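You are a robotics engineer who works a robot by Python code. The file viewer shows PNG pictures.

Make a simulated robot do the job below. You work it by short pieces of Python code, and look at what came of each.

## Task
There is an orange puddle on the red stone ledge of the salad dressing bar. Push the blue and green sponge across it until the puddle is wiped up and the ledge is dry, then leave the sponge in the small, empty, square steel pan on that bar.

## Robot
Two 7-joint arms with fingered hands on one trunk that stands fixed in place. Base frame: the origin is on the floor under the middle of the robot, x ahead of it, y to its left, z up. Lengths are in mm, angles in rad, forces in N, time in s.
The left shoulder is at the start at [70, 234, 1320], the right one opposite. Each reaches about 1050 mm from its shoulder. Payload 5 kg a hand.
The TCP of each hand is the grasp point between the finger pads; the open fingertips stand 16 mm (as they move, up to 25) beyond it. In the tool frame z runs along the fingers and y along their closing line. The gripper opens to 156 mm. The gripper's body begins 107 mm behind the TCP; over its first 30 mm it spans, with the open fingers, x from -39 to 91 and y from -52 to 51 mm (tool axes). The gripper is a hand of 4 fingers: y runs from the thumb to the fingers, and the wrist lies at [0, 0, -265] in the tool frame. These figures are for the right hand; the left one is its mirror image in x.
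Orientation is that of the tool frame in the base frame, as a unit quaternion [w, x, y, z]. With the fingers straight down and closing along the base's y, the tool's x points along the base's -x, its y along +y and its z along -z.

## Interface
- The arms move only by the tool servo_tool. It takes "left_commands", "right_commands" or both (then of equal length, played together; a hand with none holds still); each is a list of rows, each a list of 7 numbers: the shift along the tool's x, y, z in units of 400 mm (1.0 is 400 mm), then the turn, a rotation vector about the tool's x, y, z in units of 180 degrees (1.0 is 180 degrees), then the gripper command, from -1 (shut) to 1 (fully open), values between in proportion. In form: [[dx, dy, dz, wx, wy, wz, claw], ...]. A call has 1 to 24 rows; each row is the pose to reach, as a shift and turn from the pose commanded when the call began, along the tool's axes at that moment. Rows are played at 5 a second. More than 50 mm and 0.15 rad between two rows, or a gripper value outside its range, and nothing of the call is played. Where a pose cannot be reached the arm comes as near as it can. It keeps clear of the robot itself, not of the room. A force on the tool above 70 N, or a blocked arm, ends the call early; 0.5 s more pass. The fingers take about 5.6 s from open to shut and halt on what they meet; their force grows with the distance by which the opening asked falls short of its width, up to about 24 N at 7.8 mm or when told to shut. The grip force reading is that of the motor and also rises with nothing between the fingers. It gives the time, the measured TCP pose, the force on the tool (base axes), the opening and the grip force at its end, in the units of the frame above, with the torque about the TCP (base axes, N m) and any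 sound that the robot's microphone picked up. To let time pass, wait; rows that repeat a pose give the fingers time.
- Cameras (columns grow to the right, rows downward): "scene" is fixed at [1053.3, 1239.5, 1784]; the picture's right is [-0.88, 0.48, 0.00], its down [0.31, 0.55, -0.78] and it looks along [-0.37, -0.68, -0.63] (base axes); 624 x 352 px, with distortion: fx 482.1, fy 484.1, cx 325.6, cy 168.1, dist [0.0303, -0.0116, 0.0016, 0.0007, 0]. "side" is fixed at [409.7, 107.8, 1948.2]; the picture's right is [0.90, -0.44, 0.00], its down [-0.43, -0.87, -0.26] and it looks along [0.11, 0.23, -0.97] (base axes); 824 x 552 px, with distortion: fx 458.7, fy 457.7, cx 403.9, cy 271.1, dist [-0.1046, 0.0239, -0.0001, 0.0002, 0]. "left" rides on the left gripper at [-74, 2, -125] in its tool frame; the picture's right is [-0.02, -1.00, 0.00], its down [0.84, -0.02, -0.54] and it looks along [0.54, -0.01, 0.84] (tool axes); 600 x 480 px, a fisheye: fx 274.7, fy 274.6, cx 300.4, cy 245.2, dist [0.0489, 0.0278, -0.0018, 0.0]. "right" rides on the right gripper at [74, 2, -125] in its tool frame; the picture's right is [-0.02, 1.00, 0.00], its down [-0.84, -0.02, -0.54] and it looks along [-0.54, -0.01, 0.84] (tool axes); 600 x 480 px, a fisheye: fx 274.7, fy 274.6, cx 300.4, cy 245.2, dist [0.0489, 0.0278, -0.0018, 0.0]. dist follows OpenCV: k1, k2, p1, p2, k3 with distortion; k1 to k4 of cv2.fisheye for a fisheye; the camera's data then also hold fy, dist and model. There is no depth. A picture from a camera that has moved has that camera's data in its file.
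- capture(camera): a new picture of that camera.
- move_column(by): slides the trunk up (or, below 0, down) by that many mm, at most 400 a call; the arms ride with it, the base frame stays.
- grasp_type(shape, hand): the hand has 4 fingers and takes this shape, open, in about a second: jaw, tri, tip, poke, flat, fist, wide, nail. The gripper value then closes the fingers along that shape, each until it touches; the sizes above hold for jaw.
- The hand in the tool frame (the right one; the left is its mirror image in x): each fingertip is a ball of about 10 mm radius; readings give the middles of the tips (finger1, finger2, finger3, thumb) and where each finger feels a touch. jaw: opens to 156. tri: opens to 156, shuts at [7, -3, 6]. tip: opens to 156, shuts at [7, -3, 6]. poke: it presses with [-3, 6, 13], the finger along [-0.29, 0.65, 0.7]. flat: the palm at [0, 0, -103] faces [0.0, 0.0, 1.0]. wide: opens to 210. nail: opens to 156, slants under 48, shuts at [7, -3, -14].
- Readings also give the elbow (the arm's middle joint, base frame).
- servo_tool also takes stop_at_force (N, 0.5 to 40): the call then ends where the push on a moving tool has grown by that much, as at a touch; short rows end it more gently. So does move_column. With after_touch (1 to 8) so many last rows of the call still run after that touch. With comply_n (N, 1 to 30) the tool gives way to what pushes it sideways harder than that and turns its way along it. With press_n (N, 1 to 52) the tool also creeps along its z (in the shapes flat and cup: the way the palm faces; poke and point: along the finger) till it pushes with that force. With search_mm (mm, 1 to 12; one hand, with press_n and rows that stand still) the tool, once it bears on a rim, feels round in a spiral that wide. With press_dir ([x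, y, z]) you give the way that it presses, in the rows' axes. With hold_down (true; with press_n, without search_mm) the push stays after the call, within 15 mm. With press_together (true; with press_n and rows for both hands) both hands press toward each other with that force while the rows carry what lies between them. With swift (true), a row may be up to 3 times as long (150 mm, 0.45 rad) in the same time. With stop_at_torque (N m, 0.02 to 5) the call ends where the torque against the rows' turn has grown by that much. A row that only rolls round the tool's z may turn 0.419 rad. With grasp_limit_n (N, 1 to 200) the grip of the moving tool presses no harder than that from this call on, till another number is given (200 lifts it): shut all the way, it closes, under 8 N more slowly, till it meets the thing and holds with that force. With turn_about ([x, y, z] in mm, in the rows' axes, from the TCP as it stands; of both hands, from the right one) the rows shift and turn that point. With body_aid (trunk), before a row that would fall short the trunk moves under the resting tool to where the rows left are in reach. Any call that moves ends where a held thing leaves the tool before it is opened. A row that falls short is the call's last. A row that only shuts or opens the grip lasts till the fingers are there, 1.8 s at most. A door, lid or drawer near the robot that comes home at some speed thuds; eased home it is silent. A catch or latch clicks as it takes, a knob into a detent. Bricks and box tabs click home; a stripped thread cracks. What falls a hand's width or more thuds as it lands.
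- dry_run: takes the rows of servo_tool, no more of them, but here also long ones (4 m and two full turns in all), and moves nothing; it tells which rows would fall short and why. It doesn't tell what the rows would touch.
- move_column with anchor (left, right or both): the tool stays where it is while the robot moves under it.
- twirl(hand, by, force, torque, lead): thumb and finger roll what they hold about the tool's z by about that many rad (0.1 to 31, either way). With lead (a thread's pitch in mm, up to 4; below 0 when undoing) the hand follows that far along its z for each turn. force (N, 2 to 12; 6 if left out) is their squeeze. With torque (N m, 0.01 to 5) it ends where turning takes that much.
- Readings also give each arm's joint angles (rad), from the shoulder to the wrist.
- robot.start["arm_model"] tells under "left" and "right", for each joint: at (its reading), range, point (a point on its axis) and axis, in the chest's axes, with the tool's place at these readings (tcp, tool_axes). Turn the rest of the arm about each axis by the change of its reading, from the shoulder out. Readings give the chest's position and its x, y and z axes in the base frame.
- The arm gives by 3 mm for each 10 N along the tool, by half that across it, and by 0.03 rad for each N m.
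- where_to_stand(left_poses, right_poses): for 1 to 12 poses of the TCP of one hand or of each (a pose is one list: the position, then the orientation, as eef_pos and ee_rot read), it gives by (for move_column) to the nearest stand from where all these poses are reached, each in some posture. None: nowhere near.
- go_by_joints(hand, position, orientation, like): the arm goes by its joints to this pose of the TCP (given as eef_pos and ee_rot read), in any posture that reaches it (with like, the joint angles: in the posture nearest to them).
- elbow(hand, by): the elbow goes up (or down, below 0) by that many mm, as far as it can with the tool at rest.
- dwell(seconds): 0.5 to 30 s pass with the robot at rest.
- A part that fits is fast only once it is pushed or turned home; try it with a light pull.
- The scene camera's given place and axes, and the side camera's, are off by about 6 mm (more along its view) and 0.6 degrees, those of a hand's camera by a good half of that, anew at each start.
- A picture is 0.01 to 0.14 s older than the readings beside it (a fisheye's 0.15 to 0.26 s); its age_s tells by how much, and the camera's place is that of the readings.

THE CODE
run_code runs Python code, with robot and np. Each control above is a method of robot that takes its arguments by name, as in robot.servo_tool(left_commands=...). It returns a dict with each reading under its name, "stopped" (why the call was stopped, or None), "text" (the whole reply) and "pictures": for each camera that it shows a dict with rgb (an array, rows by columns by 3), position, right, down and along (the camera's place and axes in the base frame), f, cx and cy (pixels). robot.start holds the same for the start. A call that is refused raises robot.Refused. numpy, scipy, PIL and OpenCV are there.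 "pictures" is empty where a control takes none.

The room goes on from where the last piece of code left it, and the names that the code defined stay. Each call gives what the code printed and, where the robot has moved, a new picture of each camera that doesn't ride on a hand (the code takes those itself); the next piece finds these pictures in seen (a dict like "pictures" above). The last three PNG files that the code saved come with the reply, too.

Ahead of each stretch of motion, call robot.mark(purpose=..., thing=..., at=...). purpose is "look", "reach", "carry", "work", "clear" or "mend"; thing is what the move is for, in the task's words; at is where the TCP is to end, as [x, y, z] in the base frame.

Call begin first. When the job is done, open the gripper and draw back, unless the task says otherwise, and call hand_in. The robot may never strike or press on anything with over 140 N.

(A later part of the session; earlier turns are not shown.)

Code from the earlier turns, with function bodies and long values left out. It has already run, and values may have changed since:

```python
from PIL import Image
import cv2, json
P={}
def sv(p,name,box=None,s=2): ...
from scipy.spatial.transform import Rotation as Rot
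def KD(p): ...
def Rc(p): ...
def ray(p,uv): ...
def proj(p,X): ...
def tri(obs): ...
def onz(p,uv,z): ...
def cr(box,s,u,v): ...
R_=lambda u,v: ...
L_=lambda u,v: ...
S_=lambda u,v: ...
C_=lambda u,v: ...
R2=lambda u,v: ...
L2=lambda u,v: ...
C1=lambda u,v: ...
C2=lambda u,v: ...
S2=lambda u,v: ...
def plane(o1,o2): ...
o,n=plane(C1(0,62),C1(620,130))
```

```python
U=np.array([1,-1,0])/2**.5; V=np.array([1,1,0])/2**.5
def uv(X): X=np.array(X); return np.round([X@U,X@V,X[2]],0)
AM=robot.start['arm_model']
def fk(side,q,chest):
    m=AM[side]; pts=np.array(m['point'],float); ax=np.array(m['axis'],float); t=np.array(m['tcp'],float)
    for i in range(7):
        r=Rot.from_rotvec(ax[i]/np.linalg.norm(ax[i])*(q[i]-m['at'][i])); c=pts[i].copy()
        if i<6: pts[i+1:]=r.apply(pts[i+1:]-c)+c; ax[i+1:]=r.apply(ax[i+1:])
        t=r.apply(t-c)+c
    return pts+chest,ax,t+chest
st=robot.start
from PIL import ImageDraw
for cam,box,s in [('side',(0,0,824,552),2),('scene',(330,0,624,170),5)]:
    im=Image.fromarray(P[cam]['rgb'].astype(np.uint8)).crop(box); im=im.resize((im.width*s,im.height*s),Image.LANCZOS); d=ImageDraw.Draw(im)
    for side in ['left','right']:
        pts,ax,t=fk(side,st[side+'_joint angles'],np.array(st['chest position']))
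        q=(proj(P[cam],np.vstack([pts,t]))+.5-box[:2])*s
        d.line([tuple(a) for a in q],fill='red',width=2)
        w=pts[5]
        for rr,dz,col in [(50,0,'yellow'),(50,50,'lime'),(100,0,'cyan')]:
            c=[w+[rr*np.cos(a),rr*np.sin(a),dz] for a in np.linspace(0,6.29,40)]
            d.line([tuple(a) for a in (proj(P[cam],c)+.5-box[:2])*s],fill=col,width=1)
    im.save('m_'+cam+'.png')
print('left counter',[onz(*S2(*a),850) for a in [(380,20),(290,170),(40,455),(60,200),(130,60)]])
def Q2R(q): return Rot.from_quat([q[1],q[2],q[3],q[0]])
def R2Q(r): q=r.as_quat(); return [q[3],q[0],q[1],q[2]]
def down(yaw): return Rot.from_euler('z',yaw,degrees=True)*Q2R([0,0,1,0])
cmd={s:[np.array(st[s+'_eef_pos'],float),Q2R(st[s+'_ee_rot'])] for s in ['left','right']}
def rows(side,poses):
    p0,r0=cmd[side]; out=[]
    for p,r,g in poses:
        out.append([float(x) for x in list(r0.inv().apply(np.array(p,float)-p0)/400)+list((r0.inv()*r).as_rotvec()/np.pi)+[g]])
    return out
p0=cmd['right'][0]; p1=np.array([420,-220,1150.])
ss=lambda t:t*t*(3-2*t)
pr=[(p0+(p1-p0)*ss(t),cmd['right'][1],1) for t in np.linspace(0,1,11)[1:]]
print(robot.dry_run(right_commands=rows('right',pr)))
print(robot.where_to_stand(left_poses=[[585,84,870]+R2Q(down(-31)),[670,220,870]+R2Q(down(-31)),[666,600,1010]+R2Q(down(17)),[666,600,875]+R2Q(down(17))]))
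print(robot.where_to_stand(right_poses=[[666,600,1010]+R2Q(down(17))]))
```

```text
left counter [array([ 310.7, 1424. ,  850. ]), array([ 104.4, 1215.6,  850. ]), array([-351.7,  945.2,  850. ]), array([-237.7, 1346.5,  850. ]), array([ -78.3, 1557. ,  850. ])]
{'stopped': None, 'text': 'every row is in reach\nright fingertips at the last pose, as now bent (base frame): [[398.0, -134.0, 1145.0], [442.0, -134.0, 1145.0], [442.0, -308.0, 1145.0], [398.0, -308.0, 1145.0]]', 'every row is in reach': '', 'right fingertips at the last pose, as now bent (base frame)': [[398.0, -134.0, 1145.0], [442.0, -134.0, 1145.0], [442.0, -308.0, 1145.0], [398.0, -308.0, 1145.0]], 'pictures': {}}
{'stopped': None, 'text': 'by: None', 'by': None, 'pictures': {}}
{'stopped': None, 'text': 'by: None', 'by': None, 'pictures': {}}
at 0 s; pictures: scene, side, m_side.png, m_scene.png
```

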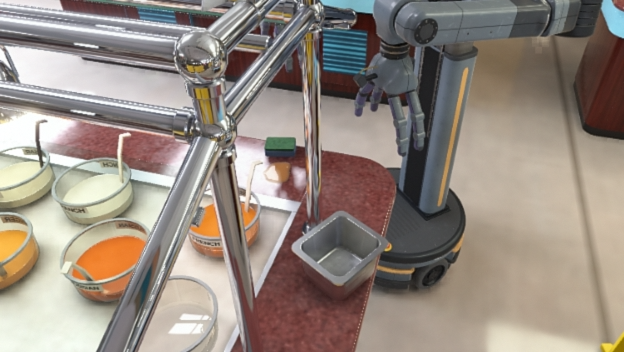

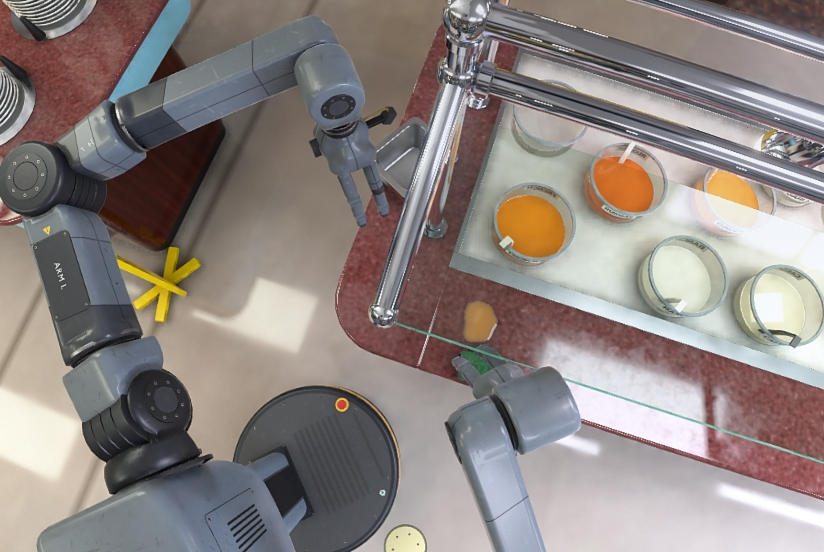

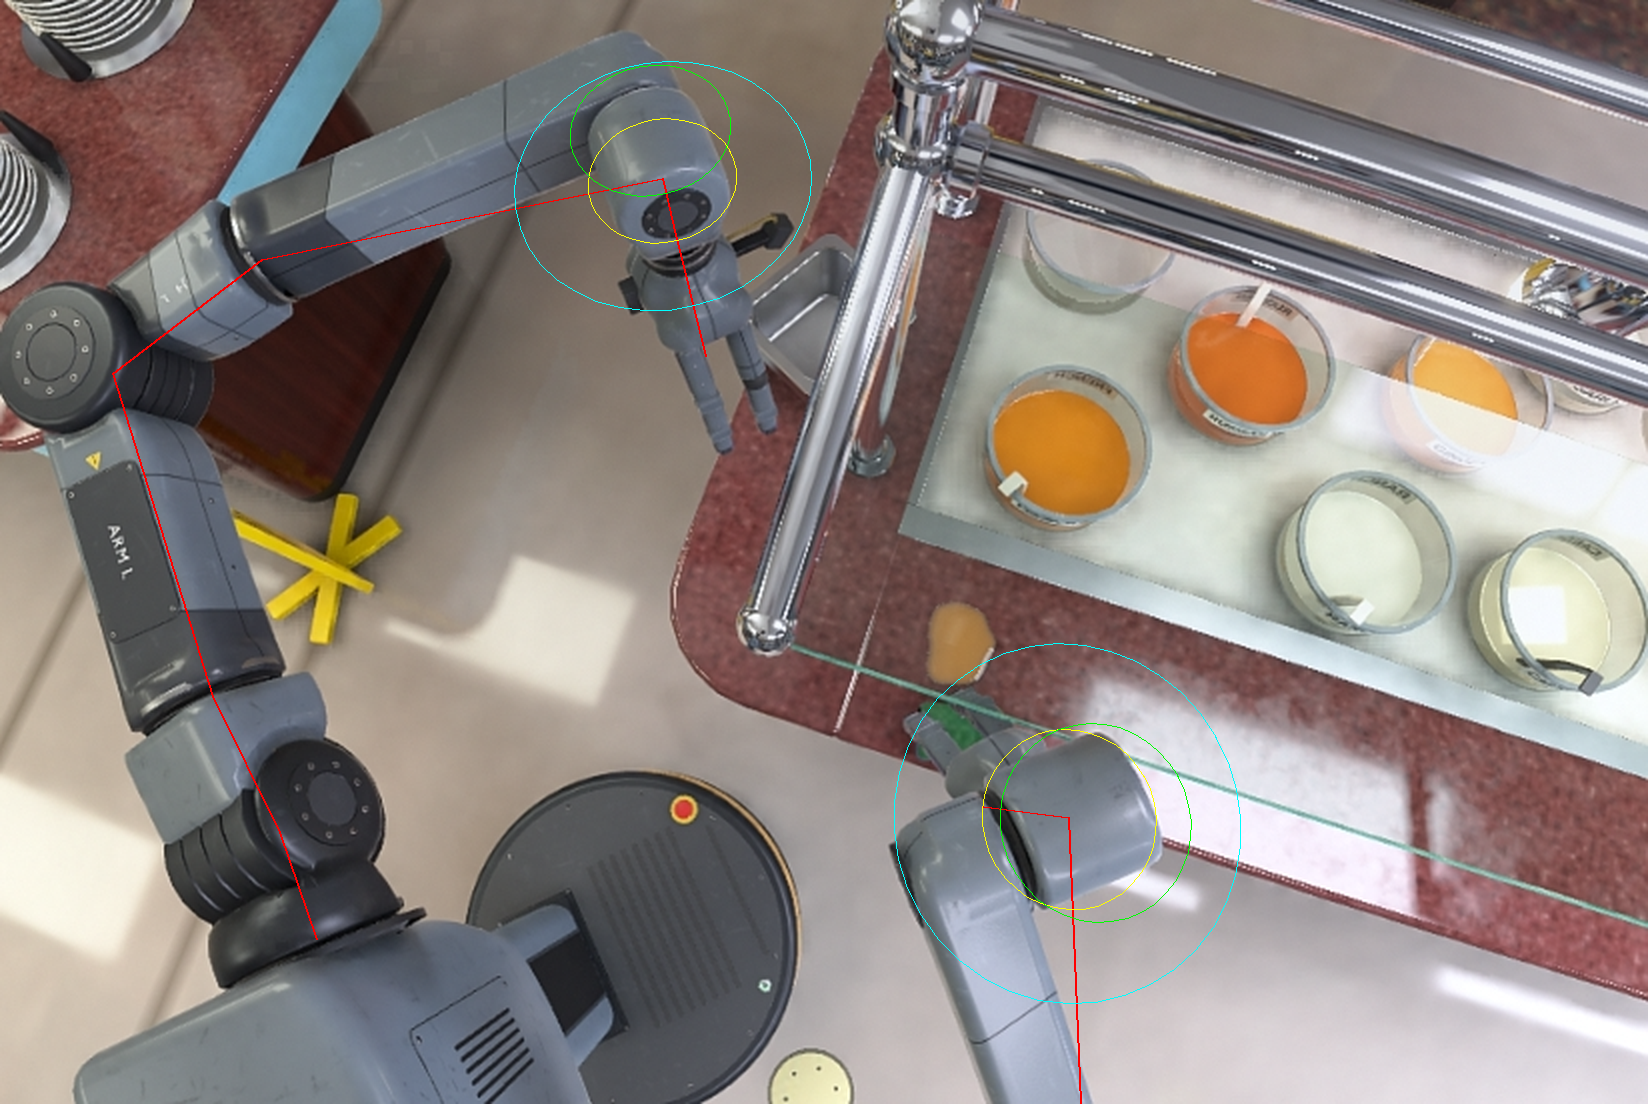

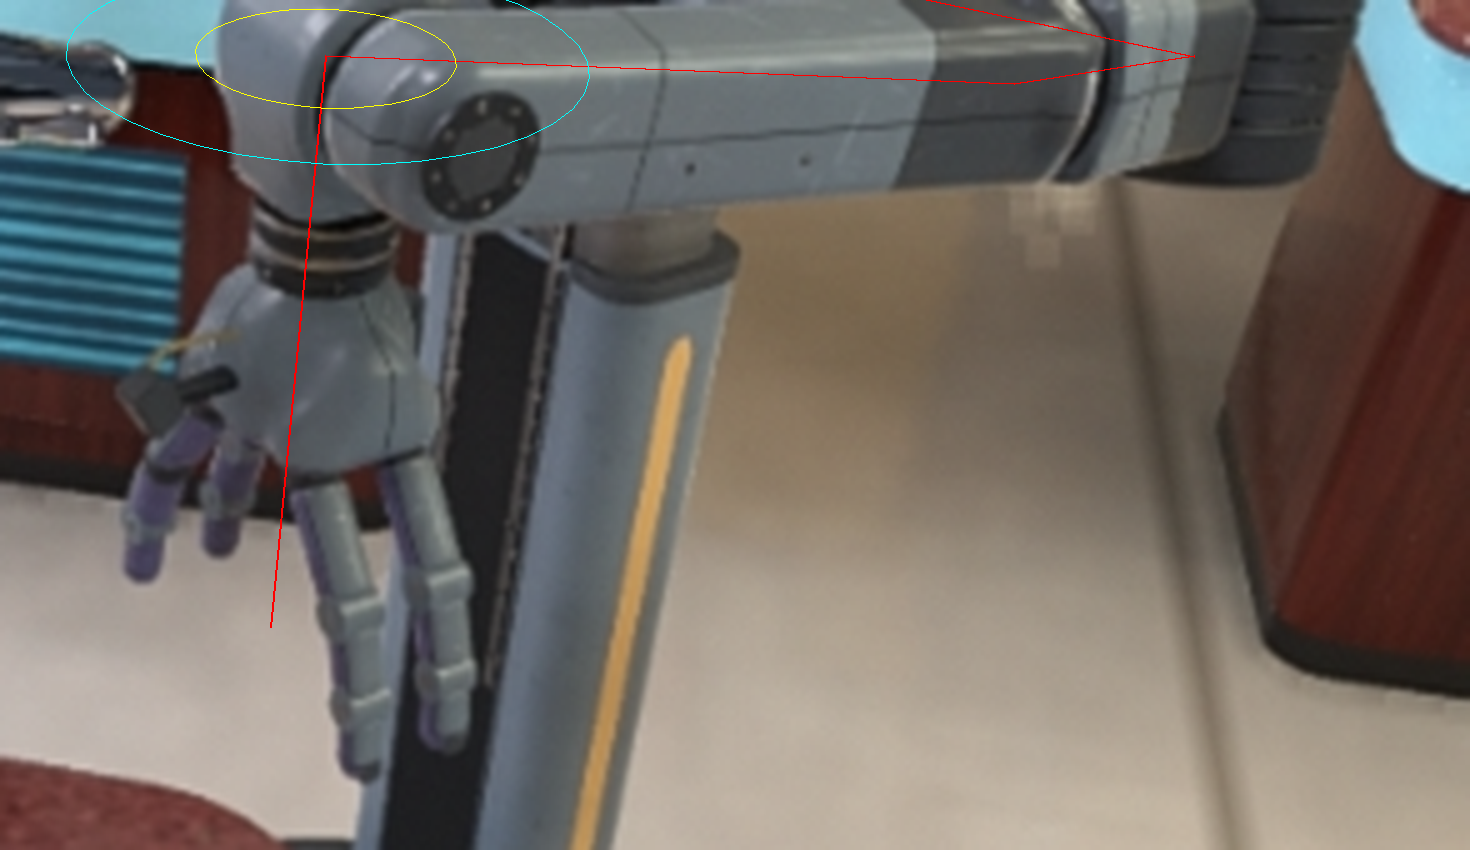

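```python
T={'sponge':([585,84,870],-31),'pud':([670,220,870],-31),'panhi17':([666,600,1010],17),'panlo17':([666,600,875],17),'panhi-73':([666,600,1010],-73),'panlo-73':([666,600,875],-73),'start':([494,503,1162],0)}
for k,(p,y) in T.items():
    print(k,robot.where_to_stand(left_poses=[[float(a) for a in p+R2Q(down(y))]])['text'],'|',robot.dry_run(left_commands=rows('left',[(p,down(y),0)]))['text'])
```

```text
sponge by: 100.0 | left hand would fall short: row 1 (row 1: the arm would meet the other arm; short by 97.0 mm and 0.105 rad; the last pose is in reach with the trunk moved by 50.0 mm; with body_aid the robot looks for a place from which the rows are in reach)
left fingertips at the last pose, as now bent (base frame): [[650.0, 148.0, 865.0], [612.0, 170.0, 865.0], [521.0, 20.0, 865.0], [559.0, -3.0, 865.0]]
pud by: 0.0 | every row is in reach
left fingertips at the last pose, as now bent (base frame): [[735.0, 284.0, 865.0], [697.0, 306.0, 865.0], [606.0, 156.0, 865.0], [644.0, 133.0, 865.0]]
panhi17 by: 0.0 | every row is in reach
left fingertips at the last pose, as now bent (base frame): [[662.0, 690.0, 1005.0], [620.0, 677.0, 1005.0], [671.0, 509.0, 1005.0], [713.0, 522.0, 1005.0]]
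panlo17 by: -100.0 | every row is in reach
left fingertips at the last pose, as now bent (base frame): [[662.0, 690.0, 870.0], [620.0, 677.0, 870.0], [671.0, 509.0, 870.0], [713.0, 522.0, 870.0]]
panhi-73 by: 0.0 | left hand would fall short: row 1 (row 1: joint 7 at its end (1 is at the shoulder); short by 14.0 mm and 0.07 rad; another posture of the arm reaches the last pose; with body_aid the robot looks for a place from which the rows are in reach)
left fingertips at the last pose, as now bent (base frame): [[757.0, 604.0, 1005.0], [744.0, 646.0, 1005.0], [576.0, 595.0, 1005.0], [589.0, 553.0, 1005.0]]
panlo-73 by: -100.0 | left hand would fall short: row 1 (row 1: joint 7 at its end (1 is at the shoulder); short by 25.0 mm and 0.087 rad; another posture of the arm reaches the last pose; with body_aid the robot looks for a place from which the rows are in reach)
left fingertips at the last pose, as now bent (base frame): [[757.0, 604.0, 870.0], [744.0, 646.0, 870.0], [576.0, 595.0, 870.0], [589.0, 553.0, 870.0]]
start by: 0.0 | every row is in reach
left fingertips at the last pose, as now bent (base frame): [[516.0, 591.0, 1157.0], [472.0, 591.0, 1157.0], [472.0, 415.0, 1157.0], [516.0, 415.0, 1157.0]]
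at 0 s; pictures: scene, side
```

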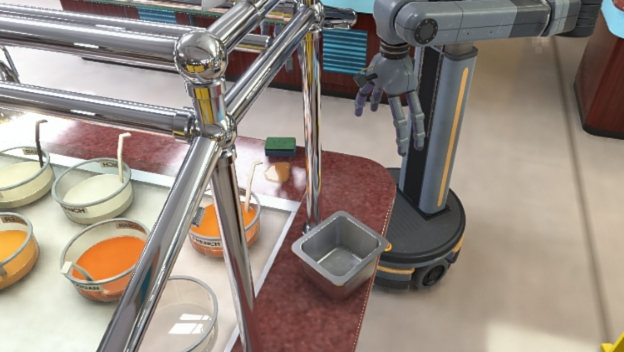

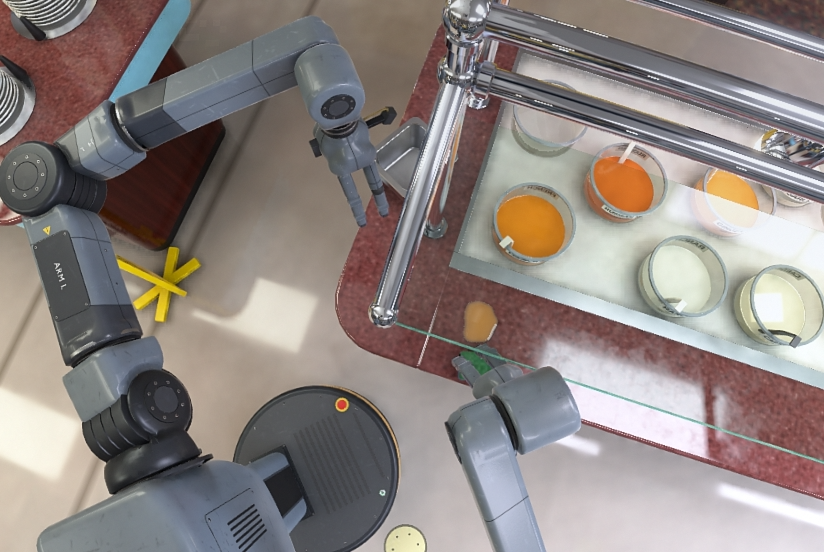

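```python
def show(r,side='left'):
    print('stopped:',r['stopped'],'t',r['t'])
    for k in ['eef_pos','ee_rot','force','ft_torque','opening','finger_force','fingertips','joint angles','elbow']:
        print('  ',k,r.get(side+'_'+k))
    print('  ',{k:v for k,v in r.items() if k not in st or k=='chest position'})
def go(side,poses,**kw):
    r=robot.servo_tool(**{side+'_commands':rows(side,poses)},**kw)
    if r['stopped'] is None and 'press_n' not in kw: cmd[side]=[np.array(poses[-1][0],float),poses[-1][1]]
    else: cmd[side]=[np.array(r[side+'_eef_pos'],float),poses[-1][1] if r['stopped'] is None else Q2R(r[side+'_ee_rot'])]
    show(r,side); return r
robot.mark(purpose='clear',thing='room for the left hand at the blue and green sponge',at=[420,-220,1150])
r=go('right',pr)
```

```text
stopped: None t 4.9
   eef_pos [421.7, -221.9, 1151.0]
   ee_rot [0.0, 0.0, 1.0, 0.002]
   force [0.5, 0.2, -0.1]
   ft_torque [0.01, -0.05, 0.05]
   opening 156.0
   finger_force 0.0
   fingertips [[21.9, 86.7, 6.1], [-22.1, 85.9, 5.4], [-22.0, -86.6, 5.6], [22.8, -87.2, 5.5]]
   joint angles [2.892, 1.14, -2.564, 2.51, 2.059, -1.401, -0.496]
   elbow [134.1, -545.9, 1470.2]
   {"right joints allow a turn about the tool's z of": [3.491, -2.443], 'chest position': [-1.2, 0.4, 1318.8]}
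at 5 s; pictures: scene, side
```

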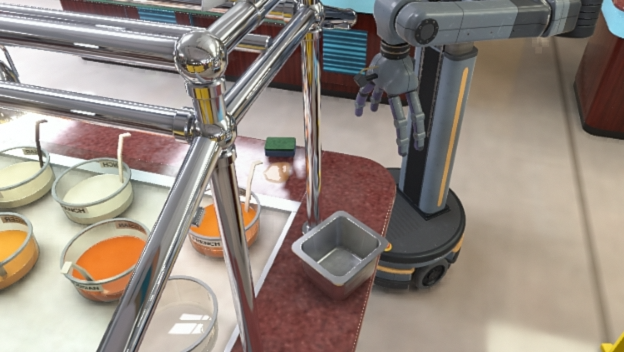

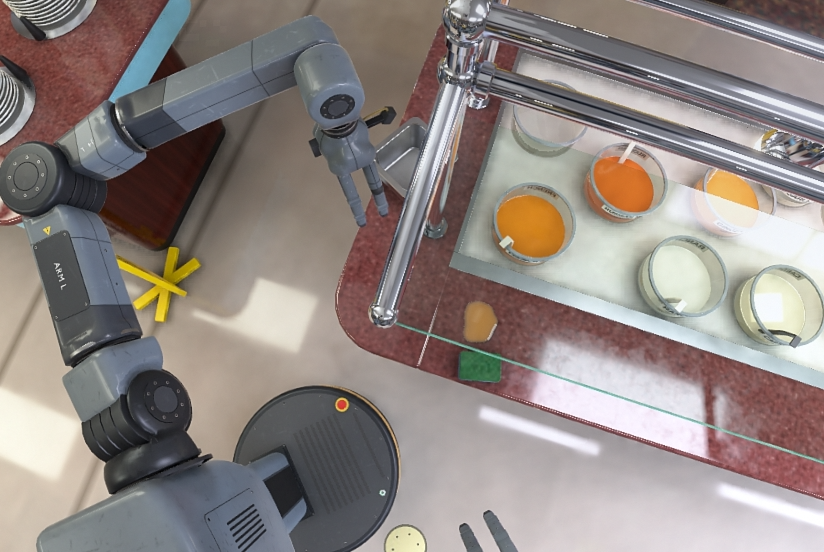

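```python
from scipy.optimize import least_squares
def fkR(side,q):
    m=AM[side]; ax=np.array(m['axis'],float); R=Rot.identity()
    for i in range(7):
        R=R*Rot.from_rotvec(ax[i]/np.linalg.norm(ax[i])*(q[i]-m['at'][i]))
    return R*Rot.from_matrix(np.array(m['tool_axes']).T)
def ik(p,R,ez,chest,q0):
    def f(q):
        pts,ax,t=fk('left',q,chest)
        return np.r_[t-p,300*(fkR('left',q)*R.inv()).as_rotvec(),0.3*(pts[3][2]-ez)]
    return least_squares(f,q0).x
def segd(X,a,b):
    a=np.array(a,float);b=np.array(b,float);t=np.clip((X-a)@(b-a)/((b-a)@(b-a)),0,1);return np.linalg.norm(X-(a+t[:,None]*(b-a)),axis=1)
def clear(q,chest):
    pts,ax,t=fk('left',q,chest); R=fkR('left',q)
    S=[]
    for a,b,rad in [(pts[1],pts[3],60),(pts[3],pts[4],62),(pts[4],pts[5]+65*ax[5],48),(pts[5]-15*ax[5],pts[5]+65*ax[5],50),(pts[5],t+R.apply([0,0,-120]),55),(t+R.apply([-74,0,-125]),t+R.apply([-74,0,-130]),22)]:
        for s in np.linspace(0,1,15): S.append(np.r_[a+(b-a)*s,rad])
    S=np.array(S);X=S[:,:3];rad=S[:,3]
    post=(segd(X,[655,442,849],[655,442,1500])-rad-19).min()
    arm=(segd(X,[428,218,1290],[652,449,1425])-rad-32).min()
    u=X@U; Xp=X-np.outer(np.maximum(u,170)-170,U)
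    gl=(segd(Xp,170*U+457*V+[0,0,1270],170*U+778*V+[0,0,1403])-rad-4).min()
    return round(post),round(arm),round(gl)
from scipy.interpolate import CubicSpline, PchipInterpolator
def path(way,n,ease=True):
    W=np.array(way,float); d=np.r_[0,np.cumsum(np.linalg.norm(np.diff(W[:,:3],axis=0),axis=1))]
    f=PchipInterpolator(d,W); ts=np.linspace(0,1,n+1)[1:]
    return [(w[:3],down(w[3]),float(np.clip(w[4]/78-1,-1,1))) for w in f(d[-1]*(ss(ts) if ease else ts))]
ch=np.array([0,0,1319-240.])
appr=path([[494,503,922,0,156],[480,380,922,-8,135],[500,220,922,-22,108],[585,84,918,-31,96]],18)
for dz in [-80,0,100]:
    q=np.array(st['left_joint angles'])
    print('elbow rel wrist',dz)
    for p,R,g in appr[::2]+[appr[-1],([675,235,870],down(-31),0),([640,240,870],down(-31),0),([500,330,950],down(0),0),([490,450,1000],down(0),0),([560,570,1000],down(17),0),([666,600,1000],down(17),0),([666,600,880],down(17),0)]:
        p=np.array(p,float);q=ik(p,R,p[2]+265+dz,ch,q); print(p.round(),clear(q,ch),q.round(2))
```

```text
elbow rel wrist -80
[493. 499. 922.] (64, 151, 180) [ 0.65  1.65 -0.46  1.73 -1.48  1.75 -1.45]
[488. 470. 922.] (56, 134, 162) [ 0.6   1.64 -0.41  1.79 -1.47  1.75 -1.41]
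[482. 420. 922.] (63, 105, 131) [ 0.15  1.63  0.06  1.88 -1.45  1.75 -1.34]
[481. 354. 922.] (78, 69, 90) [-0.95  1.67  1.17  1.96 -1.43  1.75 -1.26]
[489. 280. 922.] (99, 41, 52) [-1.33  1.82  1.56  1.98 -1.43  1.75 -1.19]
[502. 210. 922.] (137, 41, 35) [-1.43  2.01  1.66  1.94 -1.44  1.75 -1.15]
[530. 152. 921.] (145, 73, 29) [-1.47  2.19  1.69  1.84 -1.46  1.75 -1.14]
[562. 110. 919.] (140, 87, 29) [-1.49  2.35  1.71  1.7  -1.49  1.75 -1.17]
[582.  87. 918.] (130, 94, 30) [-1.5   2.43  1.71  1.61 -1.51  1.76 -1.19]
[585.  84. 918.] (130, 95, 30) [-1.5   2.44  1.72  1.6  -1.51  1.76 -1.2 ]
[675. 235. 870.] (37, 172, 137) [-1.7   2.32  1.89  1.36 -1.71  1.77 -1.6 ]
[640. 240. 870.] (46, 161, 129) [-1.71  2.23  1.89  1.5  -1.67  1.77 -1.55]
[500. 330. 950.] (65, 35, 52) [-0.88  1.79  1.12  1.9  -1.36  1.74 -1.04]
[ 490.  450. 1000.] (50, 66, 101) [ 0.11  1.86  0.11  1.75 -1.25  1.74 -1.37]
[ 560.  570. 1000.] (78, 125, 158) [-0.38  1.89  0.5   1.3  -1.31  1.74 -1.38]
[ 666.  600. 1000.] (76, 130, 154) [-0.97  2.15  0.97  0.76 -1.29  1.74 -1.57]
[666. 600. 880.] (75, 230, 248) [-1.73  2.04  2.04  0.9  -1.83  1.78 -1.52]
elbow rel wrist 0
[493. 499. 922.] (64, 151, 180) [ 0.25  1.89 -0.24  1.73 -1.26  1.55 -1.49]
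[488. 470. 922.] (56, 134, 162) [ 0.25  1.89 -0.22  1.8  -1.26  1.55 -1.45]
[482. 420. 922.] (63, 104, 130) [ 0.17  1.88 -0.1   1.89 -1.26  1.55 -1.39]
[481. 354. 922.] (81, 69, 90) [-0.1   1.87  0.21  1.96 -1.25  1.55 -1.31]
[489. 280. 922.] (100, 41, 52) [-0.55  1.93  0.69  1.99 -1.25  1.55 -1.24]
[502. 210. 922.] (140, 41, 35) [-0.87  2.05  1.03  1.95 -1.25  1.55 -1.2 ]
[530. 152. 921.] (151, 52, 29) [-1.05  2.22  1.2   1.84 -1.26  1.55 -1.18]
[562. 110. 919.] (150, 53, 29) [-1.14  2.36  1.27  1.71 -1.27  1.55 -1.21]
[582.  87. 918.] (143, 54, 30) [-1.17  2.44  1.3   1.62 -1.27  1.55 -1.23]
[585.  84. 918.] (142, 54, 30) [-1.18  2.45  1.3   1.61 -1.27  1.55 -1.24]
[675. 235. 870.] (38, 141, 137) [-1.32  2.31  1.34  1.37 -1.4   1.56 -1.6 ]
[640. 240. 870.] (46, 139, 129) [-1.3   2.22  1.33  1.5  -1.41  1.56 -1.55]
[500. 330. 950.] (68, 35, 52) [-0.27  1.97  0.39  1.91 -1.17  1.54 -1.11]
[ 490.  450. 1000.] (50, 65, 101) [ 0.16  2.13 -0.11  1.76 -1.02  1.53 -1.47]
[ 560.  570. 1000.] (77, 124, 157) [-0.18  2.16 -0.    1.33 -0.96  1.53 -1.48]
[ 666.  600. 1000.] (77, 130, 155) [-0.68  2.42  0.02  0.84 -0.55  1.5  -1.72]
[666. 600. 880.] (75, 230, 248) [-1.12  2.06  0.97  0.9  -1.29  1.55 -1.52]
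elbow rel wrist 100
[493. 499. 922.] (64, 150, 179) [ 0.1   2.23 -0.34  1.76 -0.94  1.29 -1.63]
[488. 470. 922.] (56, 133, 161) [ 0.11  2.22 -0.31  1.82 -0.96  1.29 -1.59]
[482. 420. 922.] (63, 104, 130) [ 0.1   2.22 -0.23  1.91 -0.98  1.29 -1.52]
[481. 354. 922.] (88, 69, 89) [ 0.01  2.21 -0.06  1.99 -0.99  1.29 -1.44]
[489. 280. 922.] (102, 41, 52) [-0.2   2.22  0.21  2.01 -0.99  1.29 -1.38]
[502. 210. 922.] (144, 37, 35) [-0.43  2.29  0.48  1.97 -0.99  1.29 -1.33]
[530. 152. 921.] (167, 15, 29) [-0.62  2.4   0.68  1.87 -0.97  1.29 -1.31]
[562. 110. 919.] (173, 0, 16) [-0.74  2.52  0.77  1.74 -0.94  1.29 -1.34]
[582.  87. 918.] (177, -9, 7) [-0.79  2.6   0.79  1.65 -0.92  1.28 -1.37]
[585.  84. 918.] (177, -10, 6) [-0.79  2.61  0.8   1.64 -0.91  1.28 -1.37]
[675. 235. 870.] (49, 79, 103) [-0.91  2.47  0.69  1.39 -0.98  1.29 -1.7 ]
[640. 240. 870.] (54, 92, 111) [-0.86  2.38  0.7   1.53 -1.04  1.29 -1.65]
[500. 330. 950.] (76, 34, 51) [-0.07  2.31  0.03  1.93 -0.87  1.28 -1.27]
[ 490.  450. 1000.] (50, 64, 99) [ 0.09  2.54 -0.34  1.81 -0.62  1.27 -1.71]
[ 560.  570. 1000.] (75, 124, 157) [-0.26  2.66 -0.49  1.42 -0.29  1.26 -1.81]
[ 666.  600. 1000.] (74, 92, 141) [-0.69  2.81 -0.65  1.03  0.19  1.37 -2.01]
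[666. 600. 880.] (77, 193, 235) [-0.76  2.41 -0.07  0.99 -0.48  1.26 -1.72]
at 5 s; pictures: none, as the robot has not moved
```

```python
robot.mark(purpose='reach',thing='blue and green sponge',at=[585,84,875])
r=robot.move_column(by=-250); show(r); print(r['right_eef_pos'],r['right_force'])
cmd['left'][0]=cmd['left'][0]+[0,0,-250]; cmd['right'][0]=cmd['right'][0]+[0,0,-250]
appr=path([list(cmd['left'][0])+[0,156],[476,380,912,-9,134],[480,240,912,-21,110],[520,135,912,-31,96]],15)
print(robot.dry_run(left_commands=rows('left',appr+[([585,84,875],down(-31),0.2)]))['text'])
L1=robot.capture(camera='left')['pictures']['left']; sv(L1,'left.png')
R1=robot.capture(camera='right')['pictures']['right']; sv(R1,'right.png')
```

```text
stopped: None t 8.5
   eef_pos [494.5, 502.4, 914.3]
   ee_rot [0.0, 0.0, 1.0, 0.0]
   force [-0.1, 0.5, 0.0]
   ft_torque [0.01, -0.02, -0.01]
   opening 155.8
   finger_force 0.1
   fingertips [[-21.7, 88.0, 6.1], [22.6, 88.5, 5.8], [21.5, -88.1, 6.1], [-22.2, -88.3, 6.0]]
   joint angles [0.396, 1.731, -0.265, 1.719, -1.403, 1.681, -1.466]
   elbow [82.7, 582.7, 1124.6]
   {'chest position': [0.6, -0.1, 1069.8]}
[420.8, -220.7, 901.5] [0.6, 0.4, -0.7]
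every row is in reach
left fingertips at the last pose, as now bent (base frame): [[649.0, 148.0, 870.0], [612.0, 170.0, 870.0], [521.0, 20.0, 870.0], [559.0, -3.0, 870.0]]
at 9 s; pictures: scene, side, left.png, right.png
```

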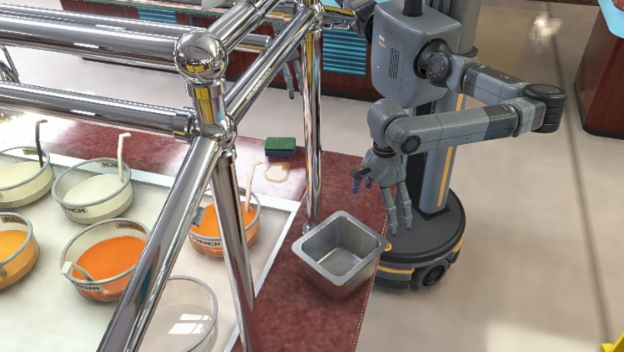

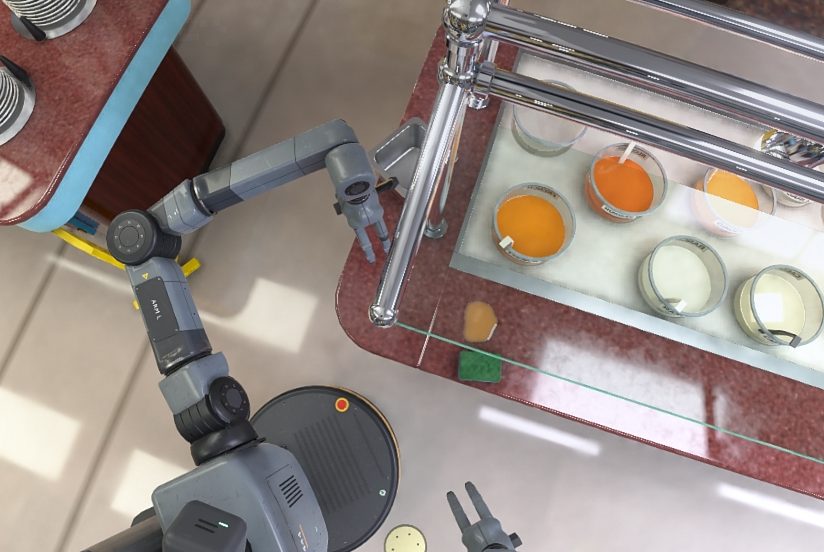

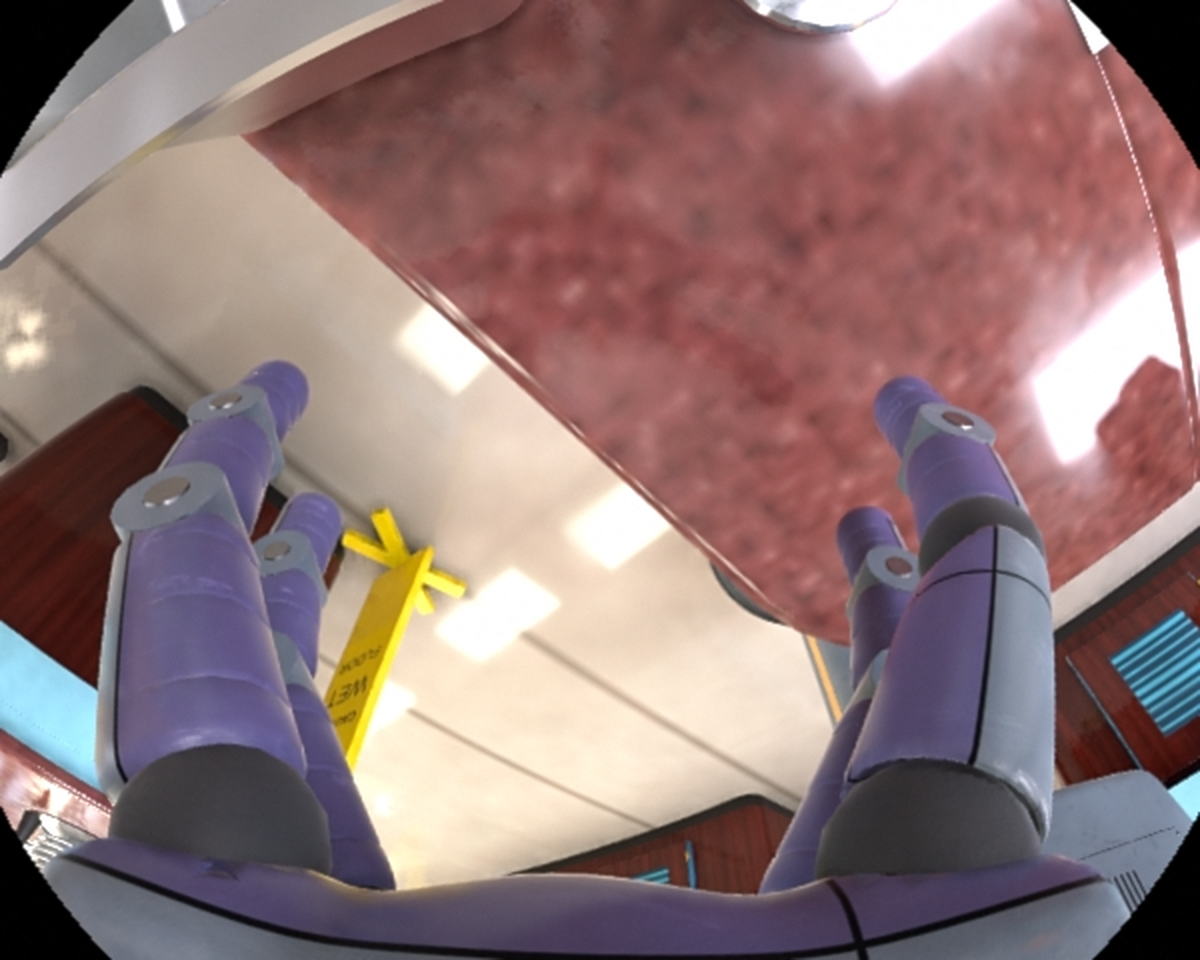

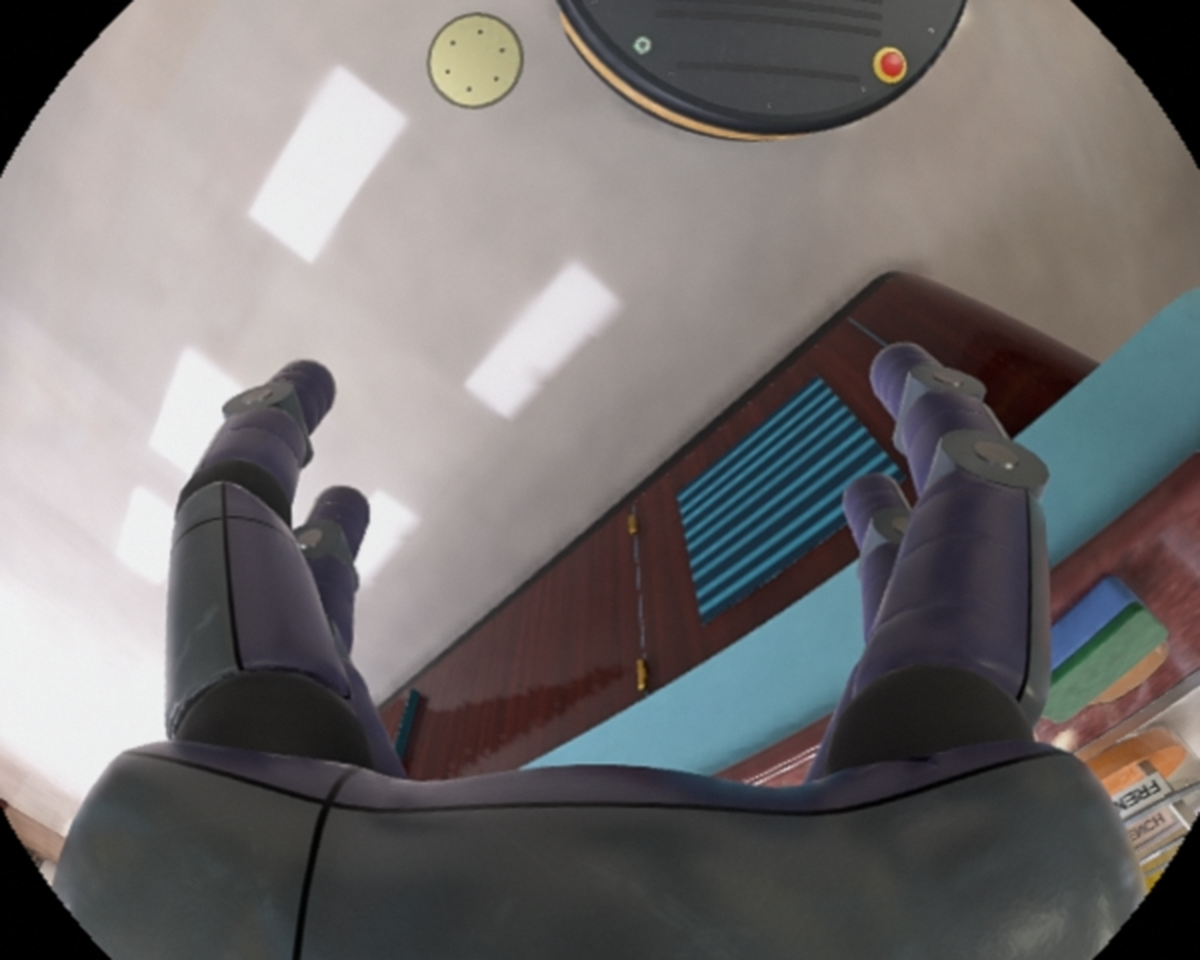

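```python
appr=path([list(cmd['left'][0])+[0,156],[476,380,912,-9,134],[480,240,912,-21,110],[520,135,912,-31,96],[570,94,910,-31,94]],18)
print([round(np.linalg.norm(a[0]-b[0])) for a,b in zip(appr,appr[1:])])
r=go('left',appr)
print(clear(r['left_joint angles'],np.array(r['chest position'])))
L2p=robot.capture(camera='left')['pictures']['left']; sv(L2p,'left.png')
R2p=robot.capture(camera='right')['pictures']['right']; sv(R2p,'right.png',box=(400,200,600,440),s=4)
```

```text
[11, 18, 23, 28, 31, 34, 36, 37, 36, 35, 35, 32, 26, 23, 18, 12, 4]
stopped: None t 12.6
   eef_pos [569.9, 93.6, 911.7]
   ee_rot [-0.001, 0.266, 0.964, 0.002]
   force [0.0, 0.2, -0.1]
   ft_torque [0.0, 0.03, 0.02]
   opening 94.4
   finger_force 0.0
   fingertips [[-22.6, 55.7, 6.8], [21.5, 56.1, 6.4], [22.1, -56.8, 7.0], [-22.5, -57.0, 6.5]]
   joint angles [-0.815, 2.532, 0.86, 1.688, -0.986, 1.33, -1.326]
   elbow [305.5, 415.2, 1260.9]
   {"left joints allow a turn about the tool's z of": [1.745, -4.363], 'chest position': [-0.3, -0.1, 1069.0]}
(174, 10, 24)
at 13 s; pictures: scene, side, left.png, right.png
```

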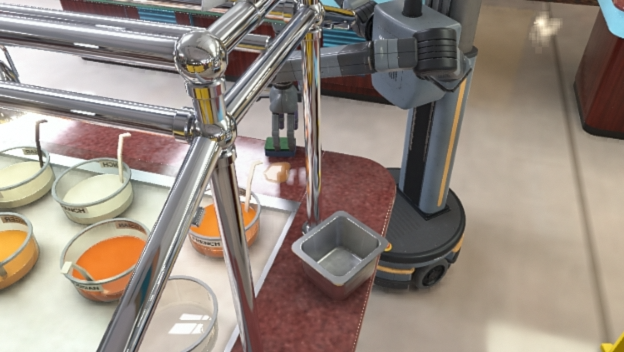

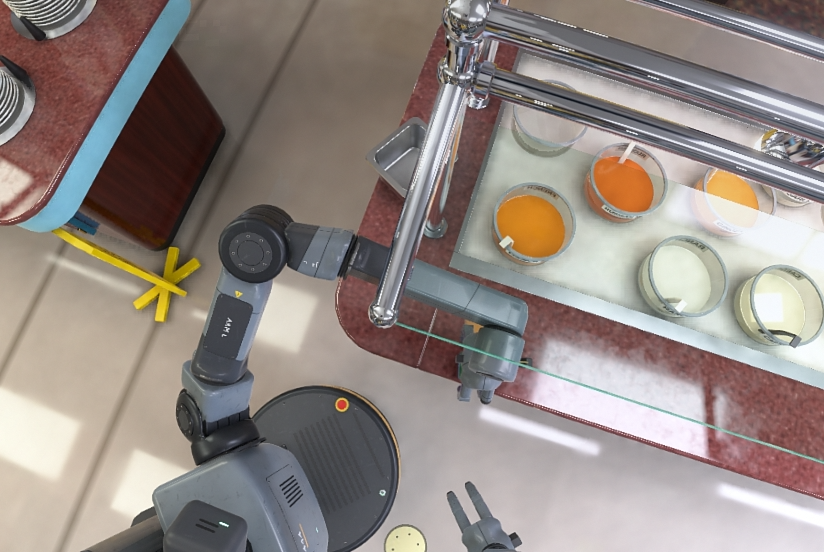

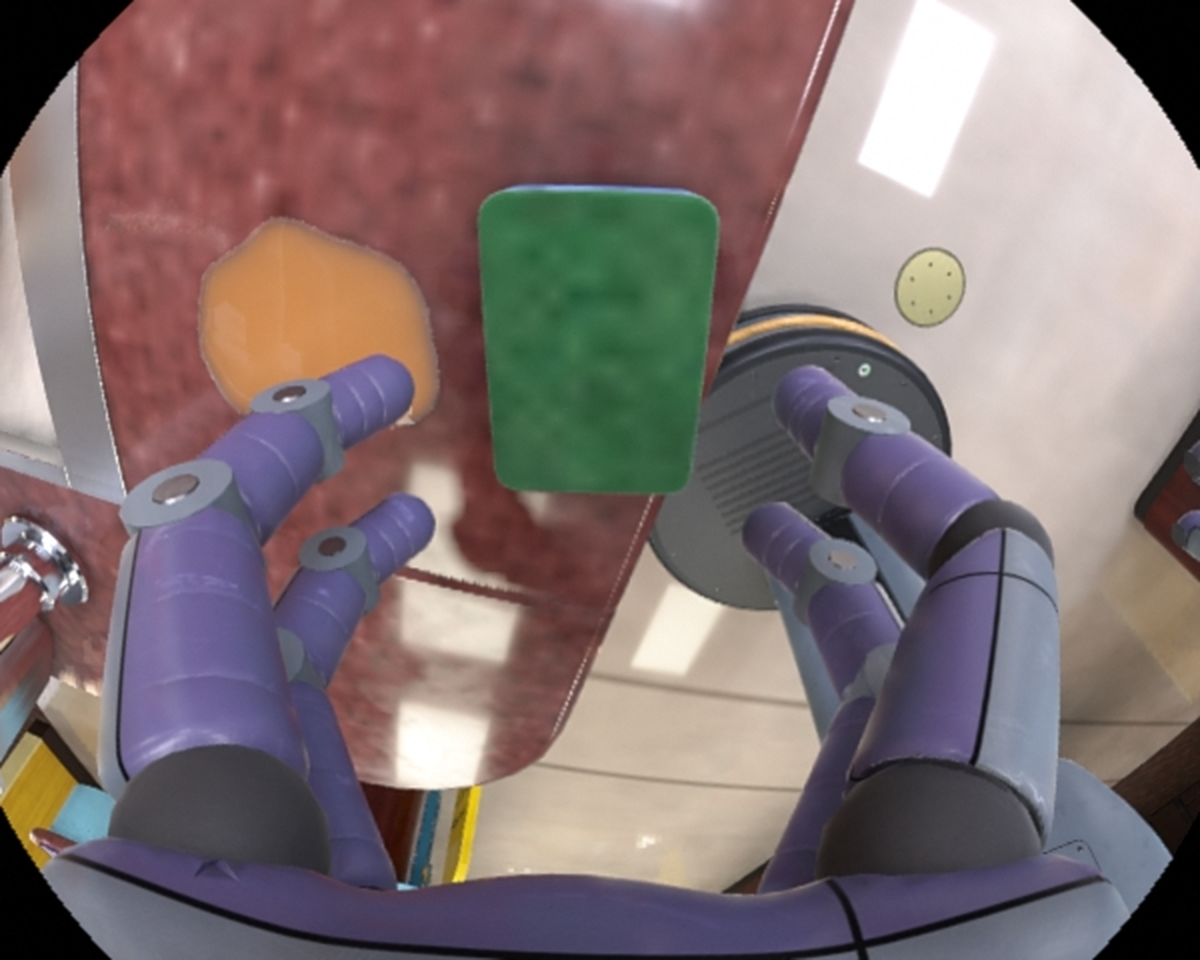

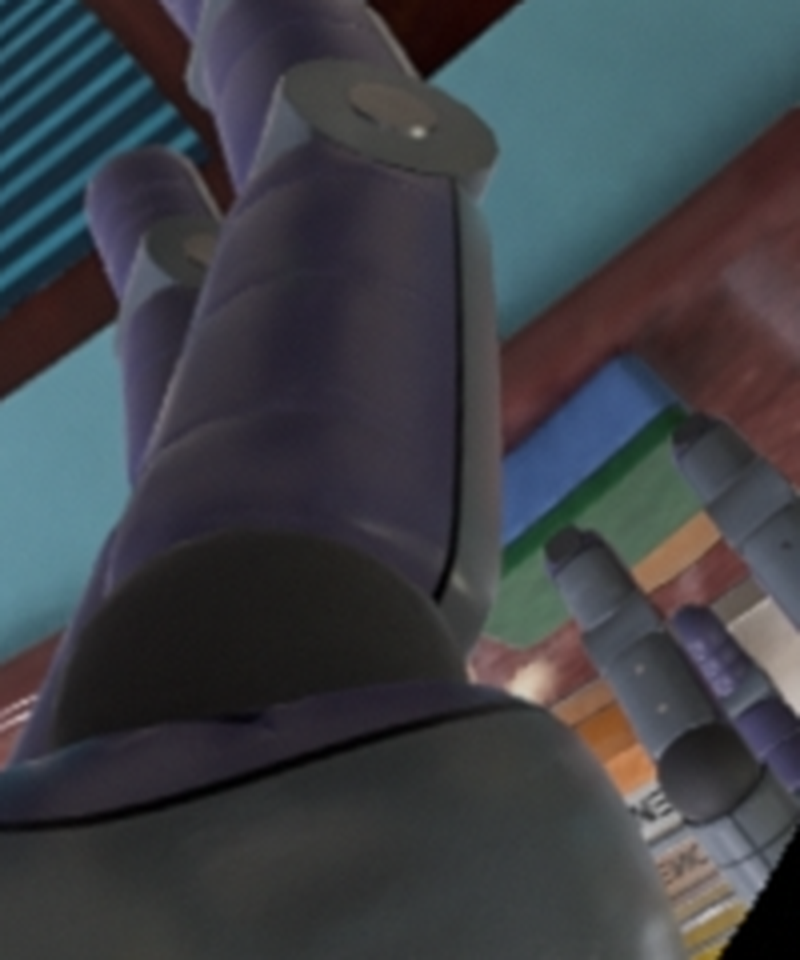

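```python
M=lambda u,v:(L2p,cr((0,0),2,u,v))
for a in [[R_(410,235),L_(708,862),M(689,493)],[R_(660,388),L_(582,692),M(497,491)],[R_(425,735),L_(812,420),M(477,191)],[R_(190,598),L_(918,598),M(721,195)]]:
    print(tri(a),tri(a[1:]),onz(*a[2],881))
def mask_or(p):
    hsv=cv2.cvtColor(p['rgb'].astype(np.uint8),cv2.COLOR_RGB2HSV)
    return ((hsv[...,0]>=9)&(hsv[...,0]<=22)&(hsv[...,1]>90)&(hsv[...,2]>110)).astype(np.uint8)
def contour(p,seed,z=849):
    m=mask_or(p); n,lab=cv2.connectedComponents(m); s=proj(p,seed)[0].round().astype(int)
    c=max(cv2.findContours((lab==lab[s[1],s[0]]).astype(np.uint8),cv2.RETR_EXTERNAL,cv2.CHAIN_APPROX_NONE)[0],key=len)[:,0]
    return np.array([onz(p,a,z) for a in c])
A=np.array([np.cos(np.radians(-31)),np.sin(np.radians(-31)),0]); B=np.array([-A[1],A[0],0])
for z in [846,850,854]:
  for nm,p in [('r',P['right']),('l',P['left']),('l2',L2p),('side',P['side'])]:
    c=contour(p,[650,180,849],z); print(z,nm,[(round((c@d).min()),round((c@d).max())) for d in (A,B,U,V)])
print(np.array([585.5,84,0])@A,np.array([585.5,84,0])@B)
print('inner edge',[uv(onz(*M(*a),850)) for a in [(78,100),(88,300),(122,490)]])
print('outer edge',[uv(onz(*M(*a),850)) for a in [(838,10),(775,210),(640,530)]])
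print('ladle',tri([S_(620,725),C2(112,255)]))
```

```text
(array([531.6,  81.1, 881.8]), [1.9, 1.2, 2.4]) (array([533. ,  82.5, 883.7]), [1.1, 1.1]) [532.4  83.3 881. ]
(array([564.2, 136.6, 880.9]), [3.3, 0.9, 3.1]) (array([565.5, 138.5, 883.2]), [0.6, 0.6]) [565.1 139.7 881. ]
(array([643.8,  87.8, 884.2]), [2.8, 1.5, 4.0]) (array([644.6,  89.2, 886.7]), [2.4, 2.4]) [647.4  90.6 881. ]
(array([611.3,  33.7, 881.6]), [2.6, 2.0, 3.1]) (array([612.7,  34.3, 883.8]), [2.1, 2.1]) [614.3  34.4 881. ]
846 r [(422, 500), (433, 530), (288, 368), (527, 625)]
846 l [(424, 505), (429, 526), (291, 374), (523, 619)]
846 l2 [(423, 502), (439, 540), (287, 368), (532, 635)]
846 side [(426, 507), (436, 535), (291, 373), (530, 632)]
850 r [(422, 499), (431, 528), (288, 367), (525, 623)]
850 l [(422, 503), (431, 528), (289, 371), (526, 620)]
850 l2 [(425, 502), (438, 537), (289, 369), (531, 632)]
850 side [(425, 506), (435, 535), (290, 373), (530, 631)]
854 r [(422, 498), (430, 525), (288, 367), (523, 620)]
854 l [(421, 500), (434, 530), (286, 368), (528, 621)]
854 l2 [(427, 502), (437, 533), (292, 369), (531, 629)]
854 side [(425, 505), (435, 534), (290, 372), (529, 630)]
458.6082562686422 373.5568461188141
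inner edge [array([406., 693., 850.]), array([325., 693., 850.]), array([226., 695., 850.])]
outer edge [array([480., 436., 850.]), array([412., 434., 850.]), array([276., 438., 850.])]
ladle (array([ 740.6,  297.1, 1010.3]), [7.9, 7.9])
at 13 s; pictures: none, as the robot has not moved
```

```python
robot.mark(purpose='reach',thing='blue and green sponge',at=[589,86.5,875])
r=robot.elbow(hand='left',by=-80); show(r); print(clear(r['left_joint angles'],np.array(r['chest position'])))
if r['stopped'] is None:
    r=go('left',path([list(cmd['left'][0])+[-31,94],[584,89,895,-31,88],[589,86.5,874.5,-31,82]],6))
    print(clear(r['left_joint angles'],np.array(r['chest position'])))
L3p=robot.capture(camera='left')['pictures']['left']; sv(L3p,'left.png')
R2p=robot.capture(camera='right')['pictures']['right']; sv(R2p,'right.png',box=(480,260,600,400),s=7)
```

```text
stopped: None t 13.9
   eef_pos [571.1, 94.0, 911.2]
   ee_rot [-0.001, 0.267, 0.964, 0.001]
   force [0.8, 0.4, -0.3]
   ft_torque [-0.02, 0.01, 0.01]
   opening 94.4
   finger_force 0.0
   fingertips [[-22.6, 55.7, 6.8], [21.5, 56.1, 6.4], [22.1, -56.8, 7.0], [-22.5, -57.0, 6.5]]
   joint angles [-1.138, 2.412, 1.267, 1.67, -1.257, 1.538, -1.223]
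   elbow [331.0, 442.9, 1180.2]
   {'chest position': [0.6, 1.7, 1070.7]}
(148, 58, 37)
stopped: None t 15.6
   eef_pos [588.3, 87.0, 875.6]
   ee_rot [-0.001, 0.267, 0.964, 0.002]
   force [-0.1, -0.3, -1.0]
   ft_torque [0.01, -0.03, -0.02]
   opening 81.8
   finger_force 0.1
   fingertips [[-22.5, 50.3, 6.8], [21.9, 50.7, 6.9], [22.3, -50.2, 7.1], [-21.7, -49.5, 6.1]]
   joint angles [-1.061, 2.494, 1.08, 1.621, -1.176, 1.401, -1.272]
   elbow [338.2, 423.6, 1202.8]
   {"left joints allow a turn about the tool's z of": [1.745, -4.189], 'chest position': [0.4, -0.4, 1070.1]}
(147, 55, 71)
at 16 s; pictures: scene, side, left.png, right.png
```

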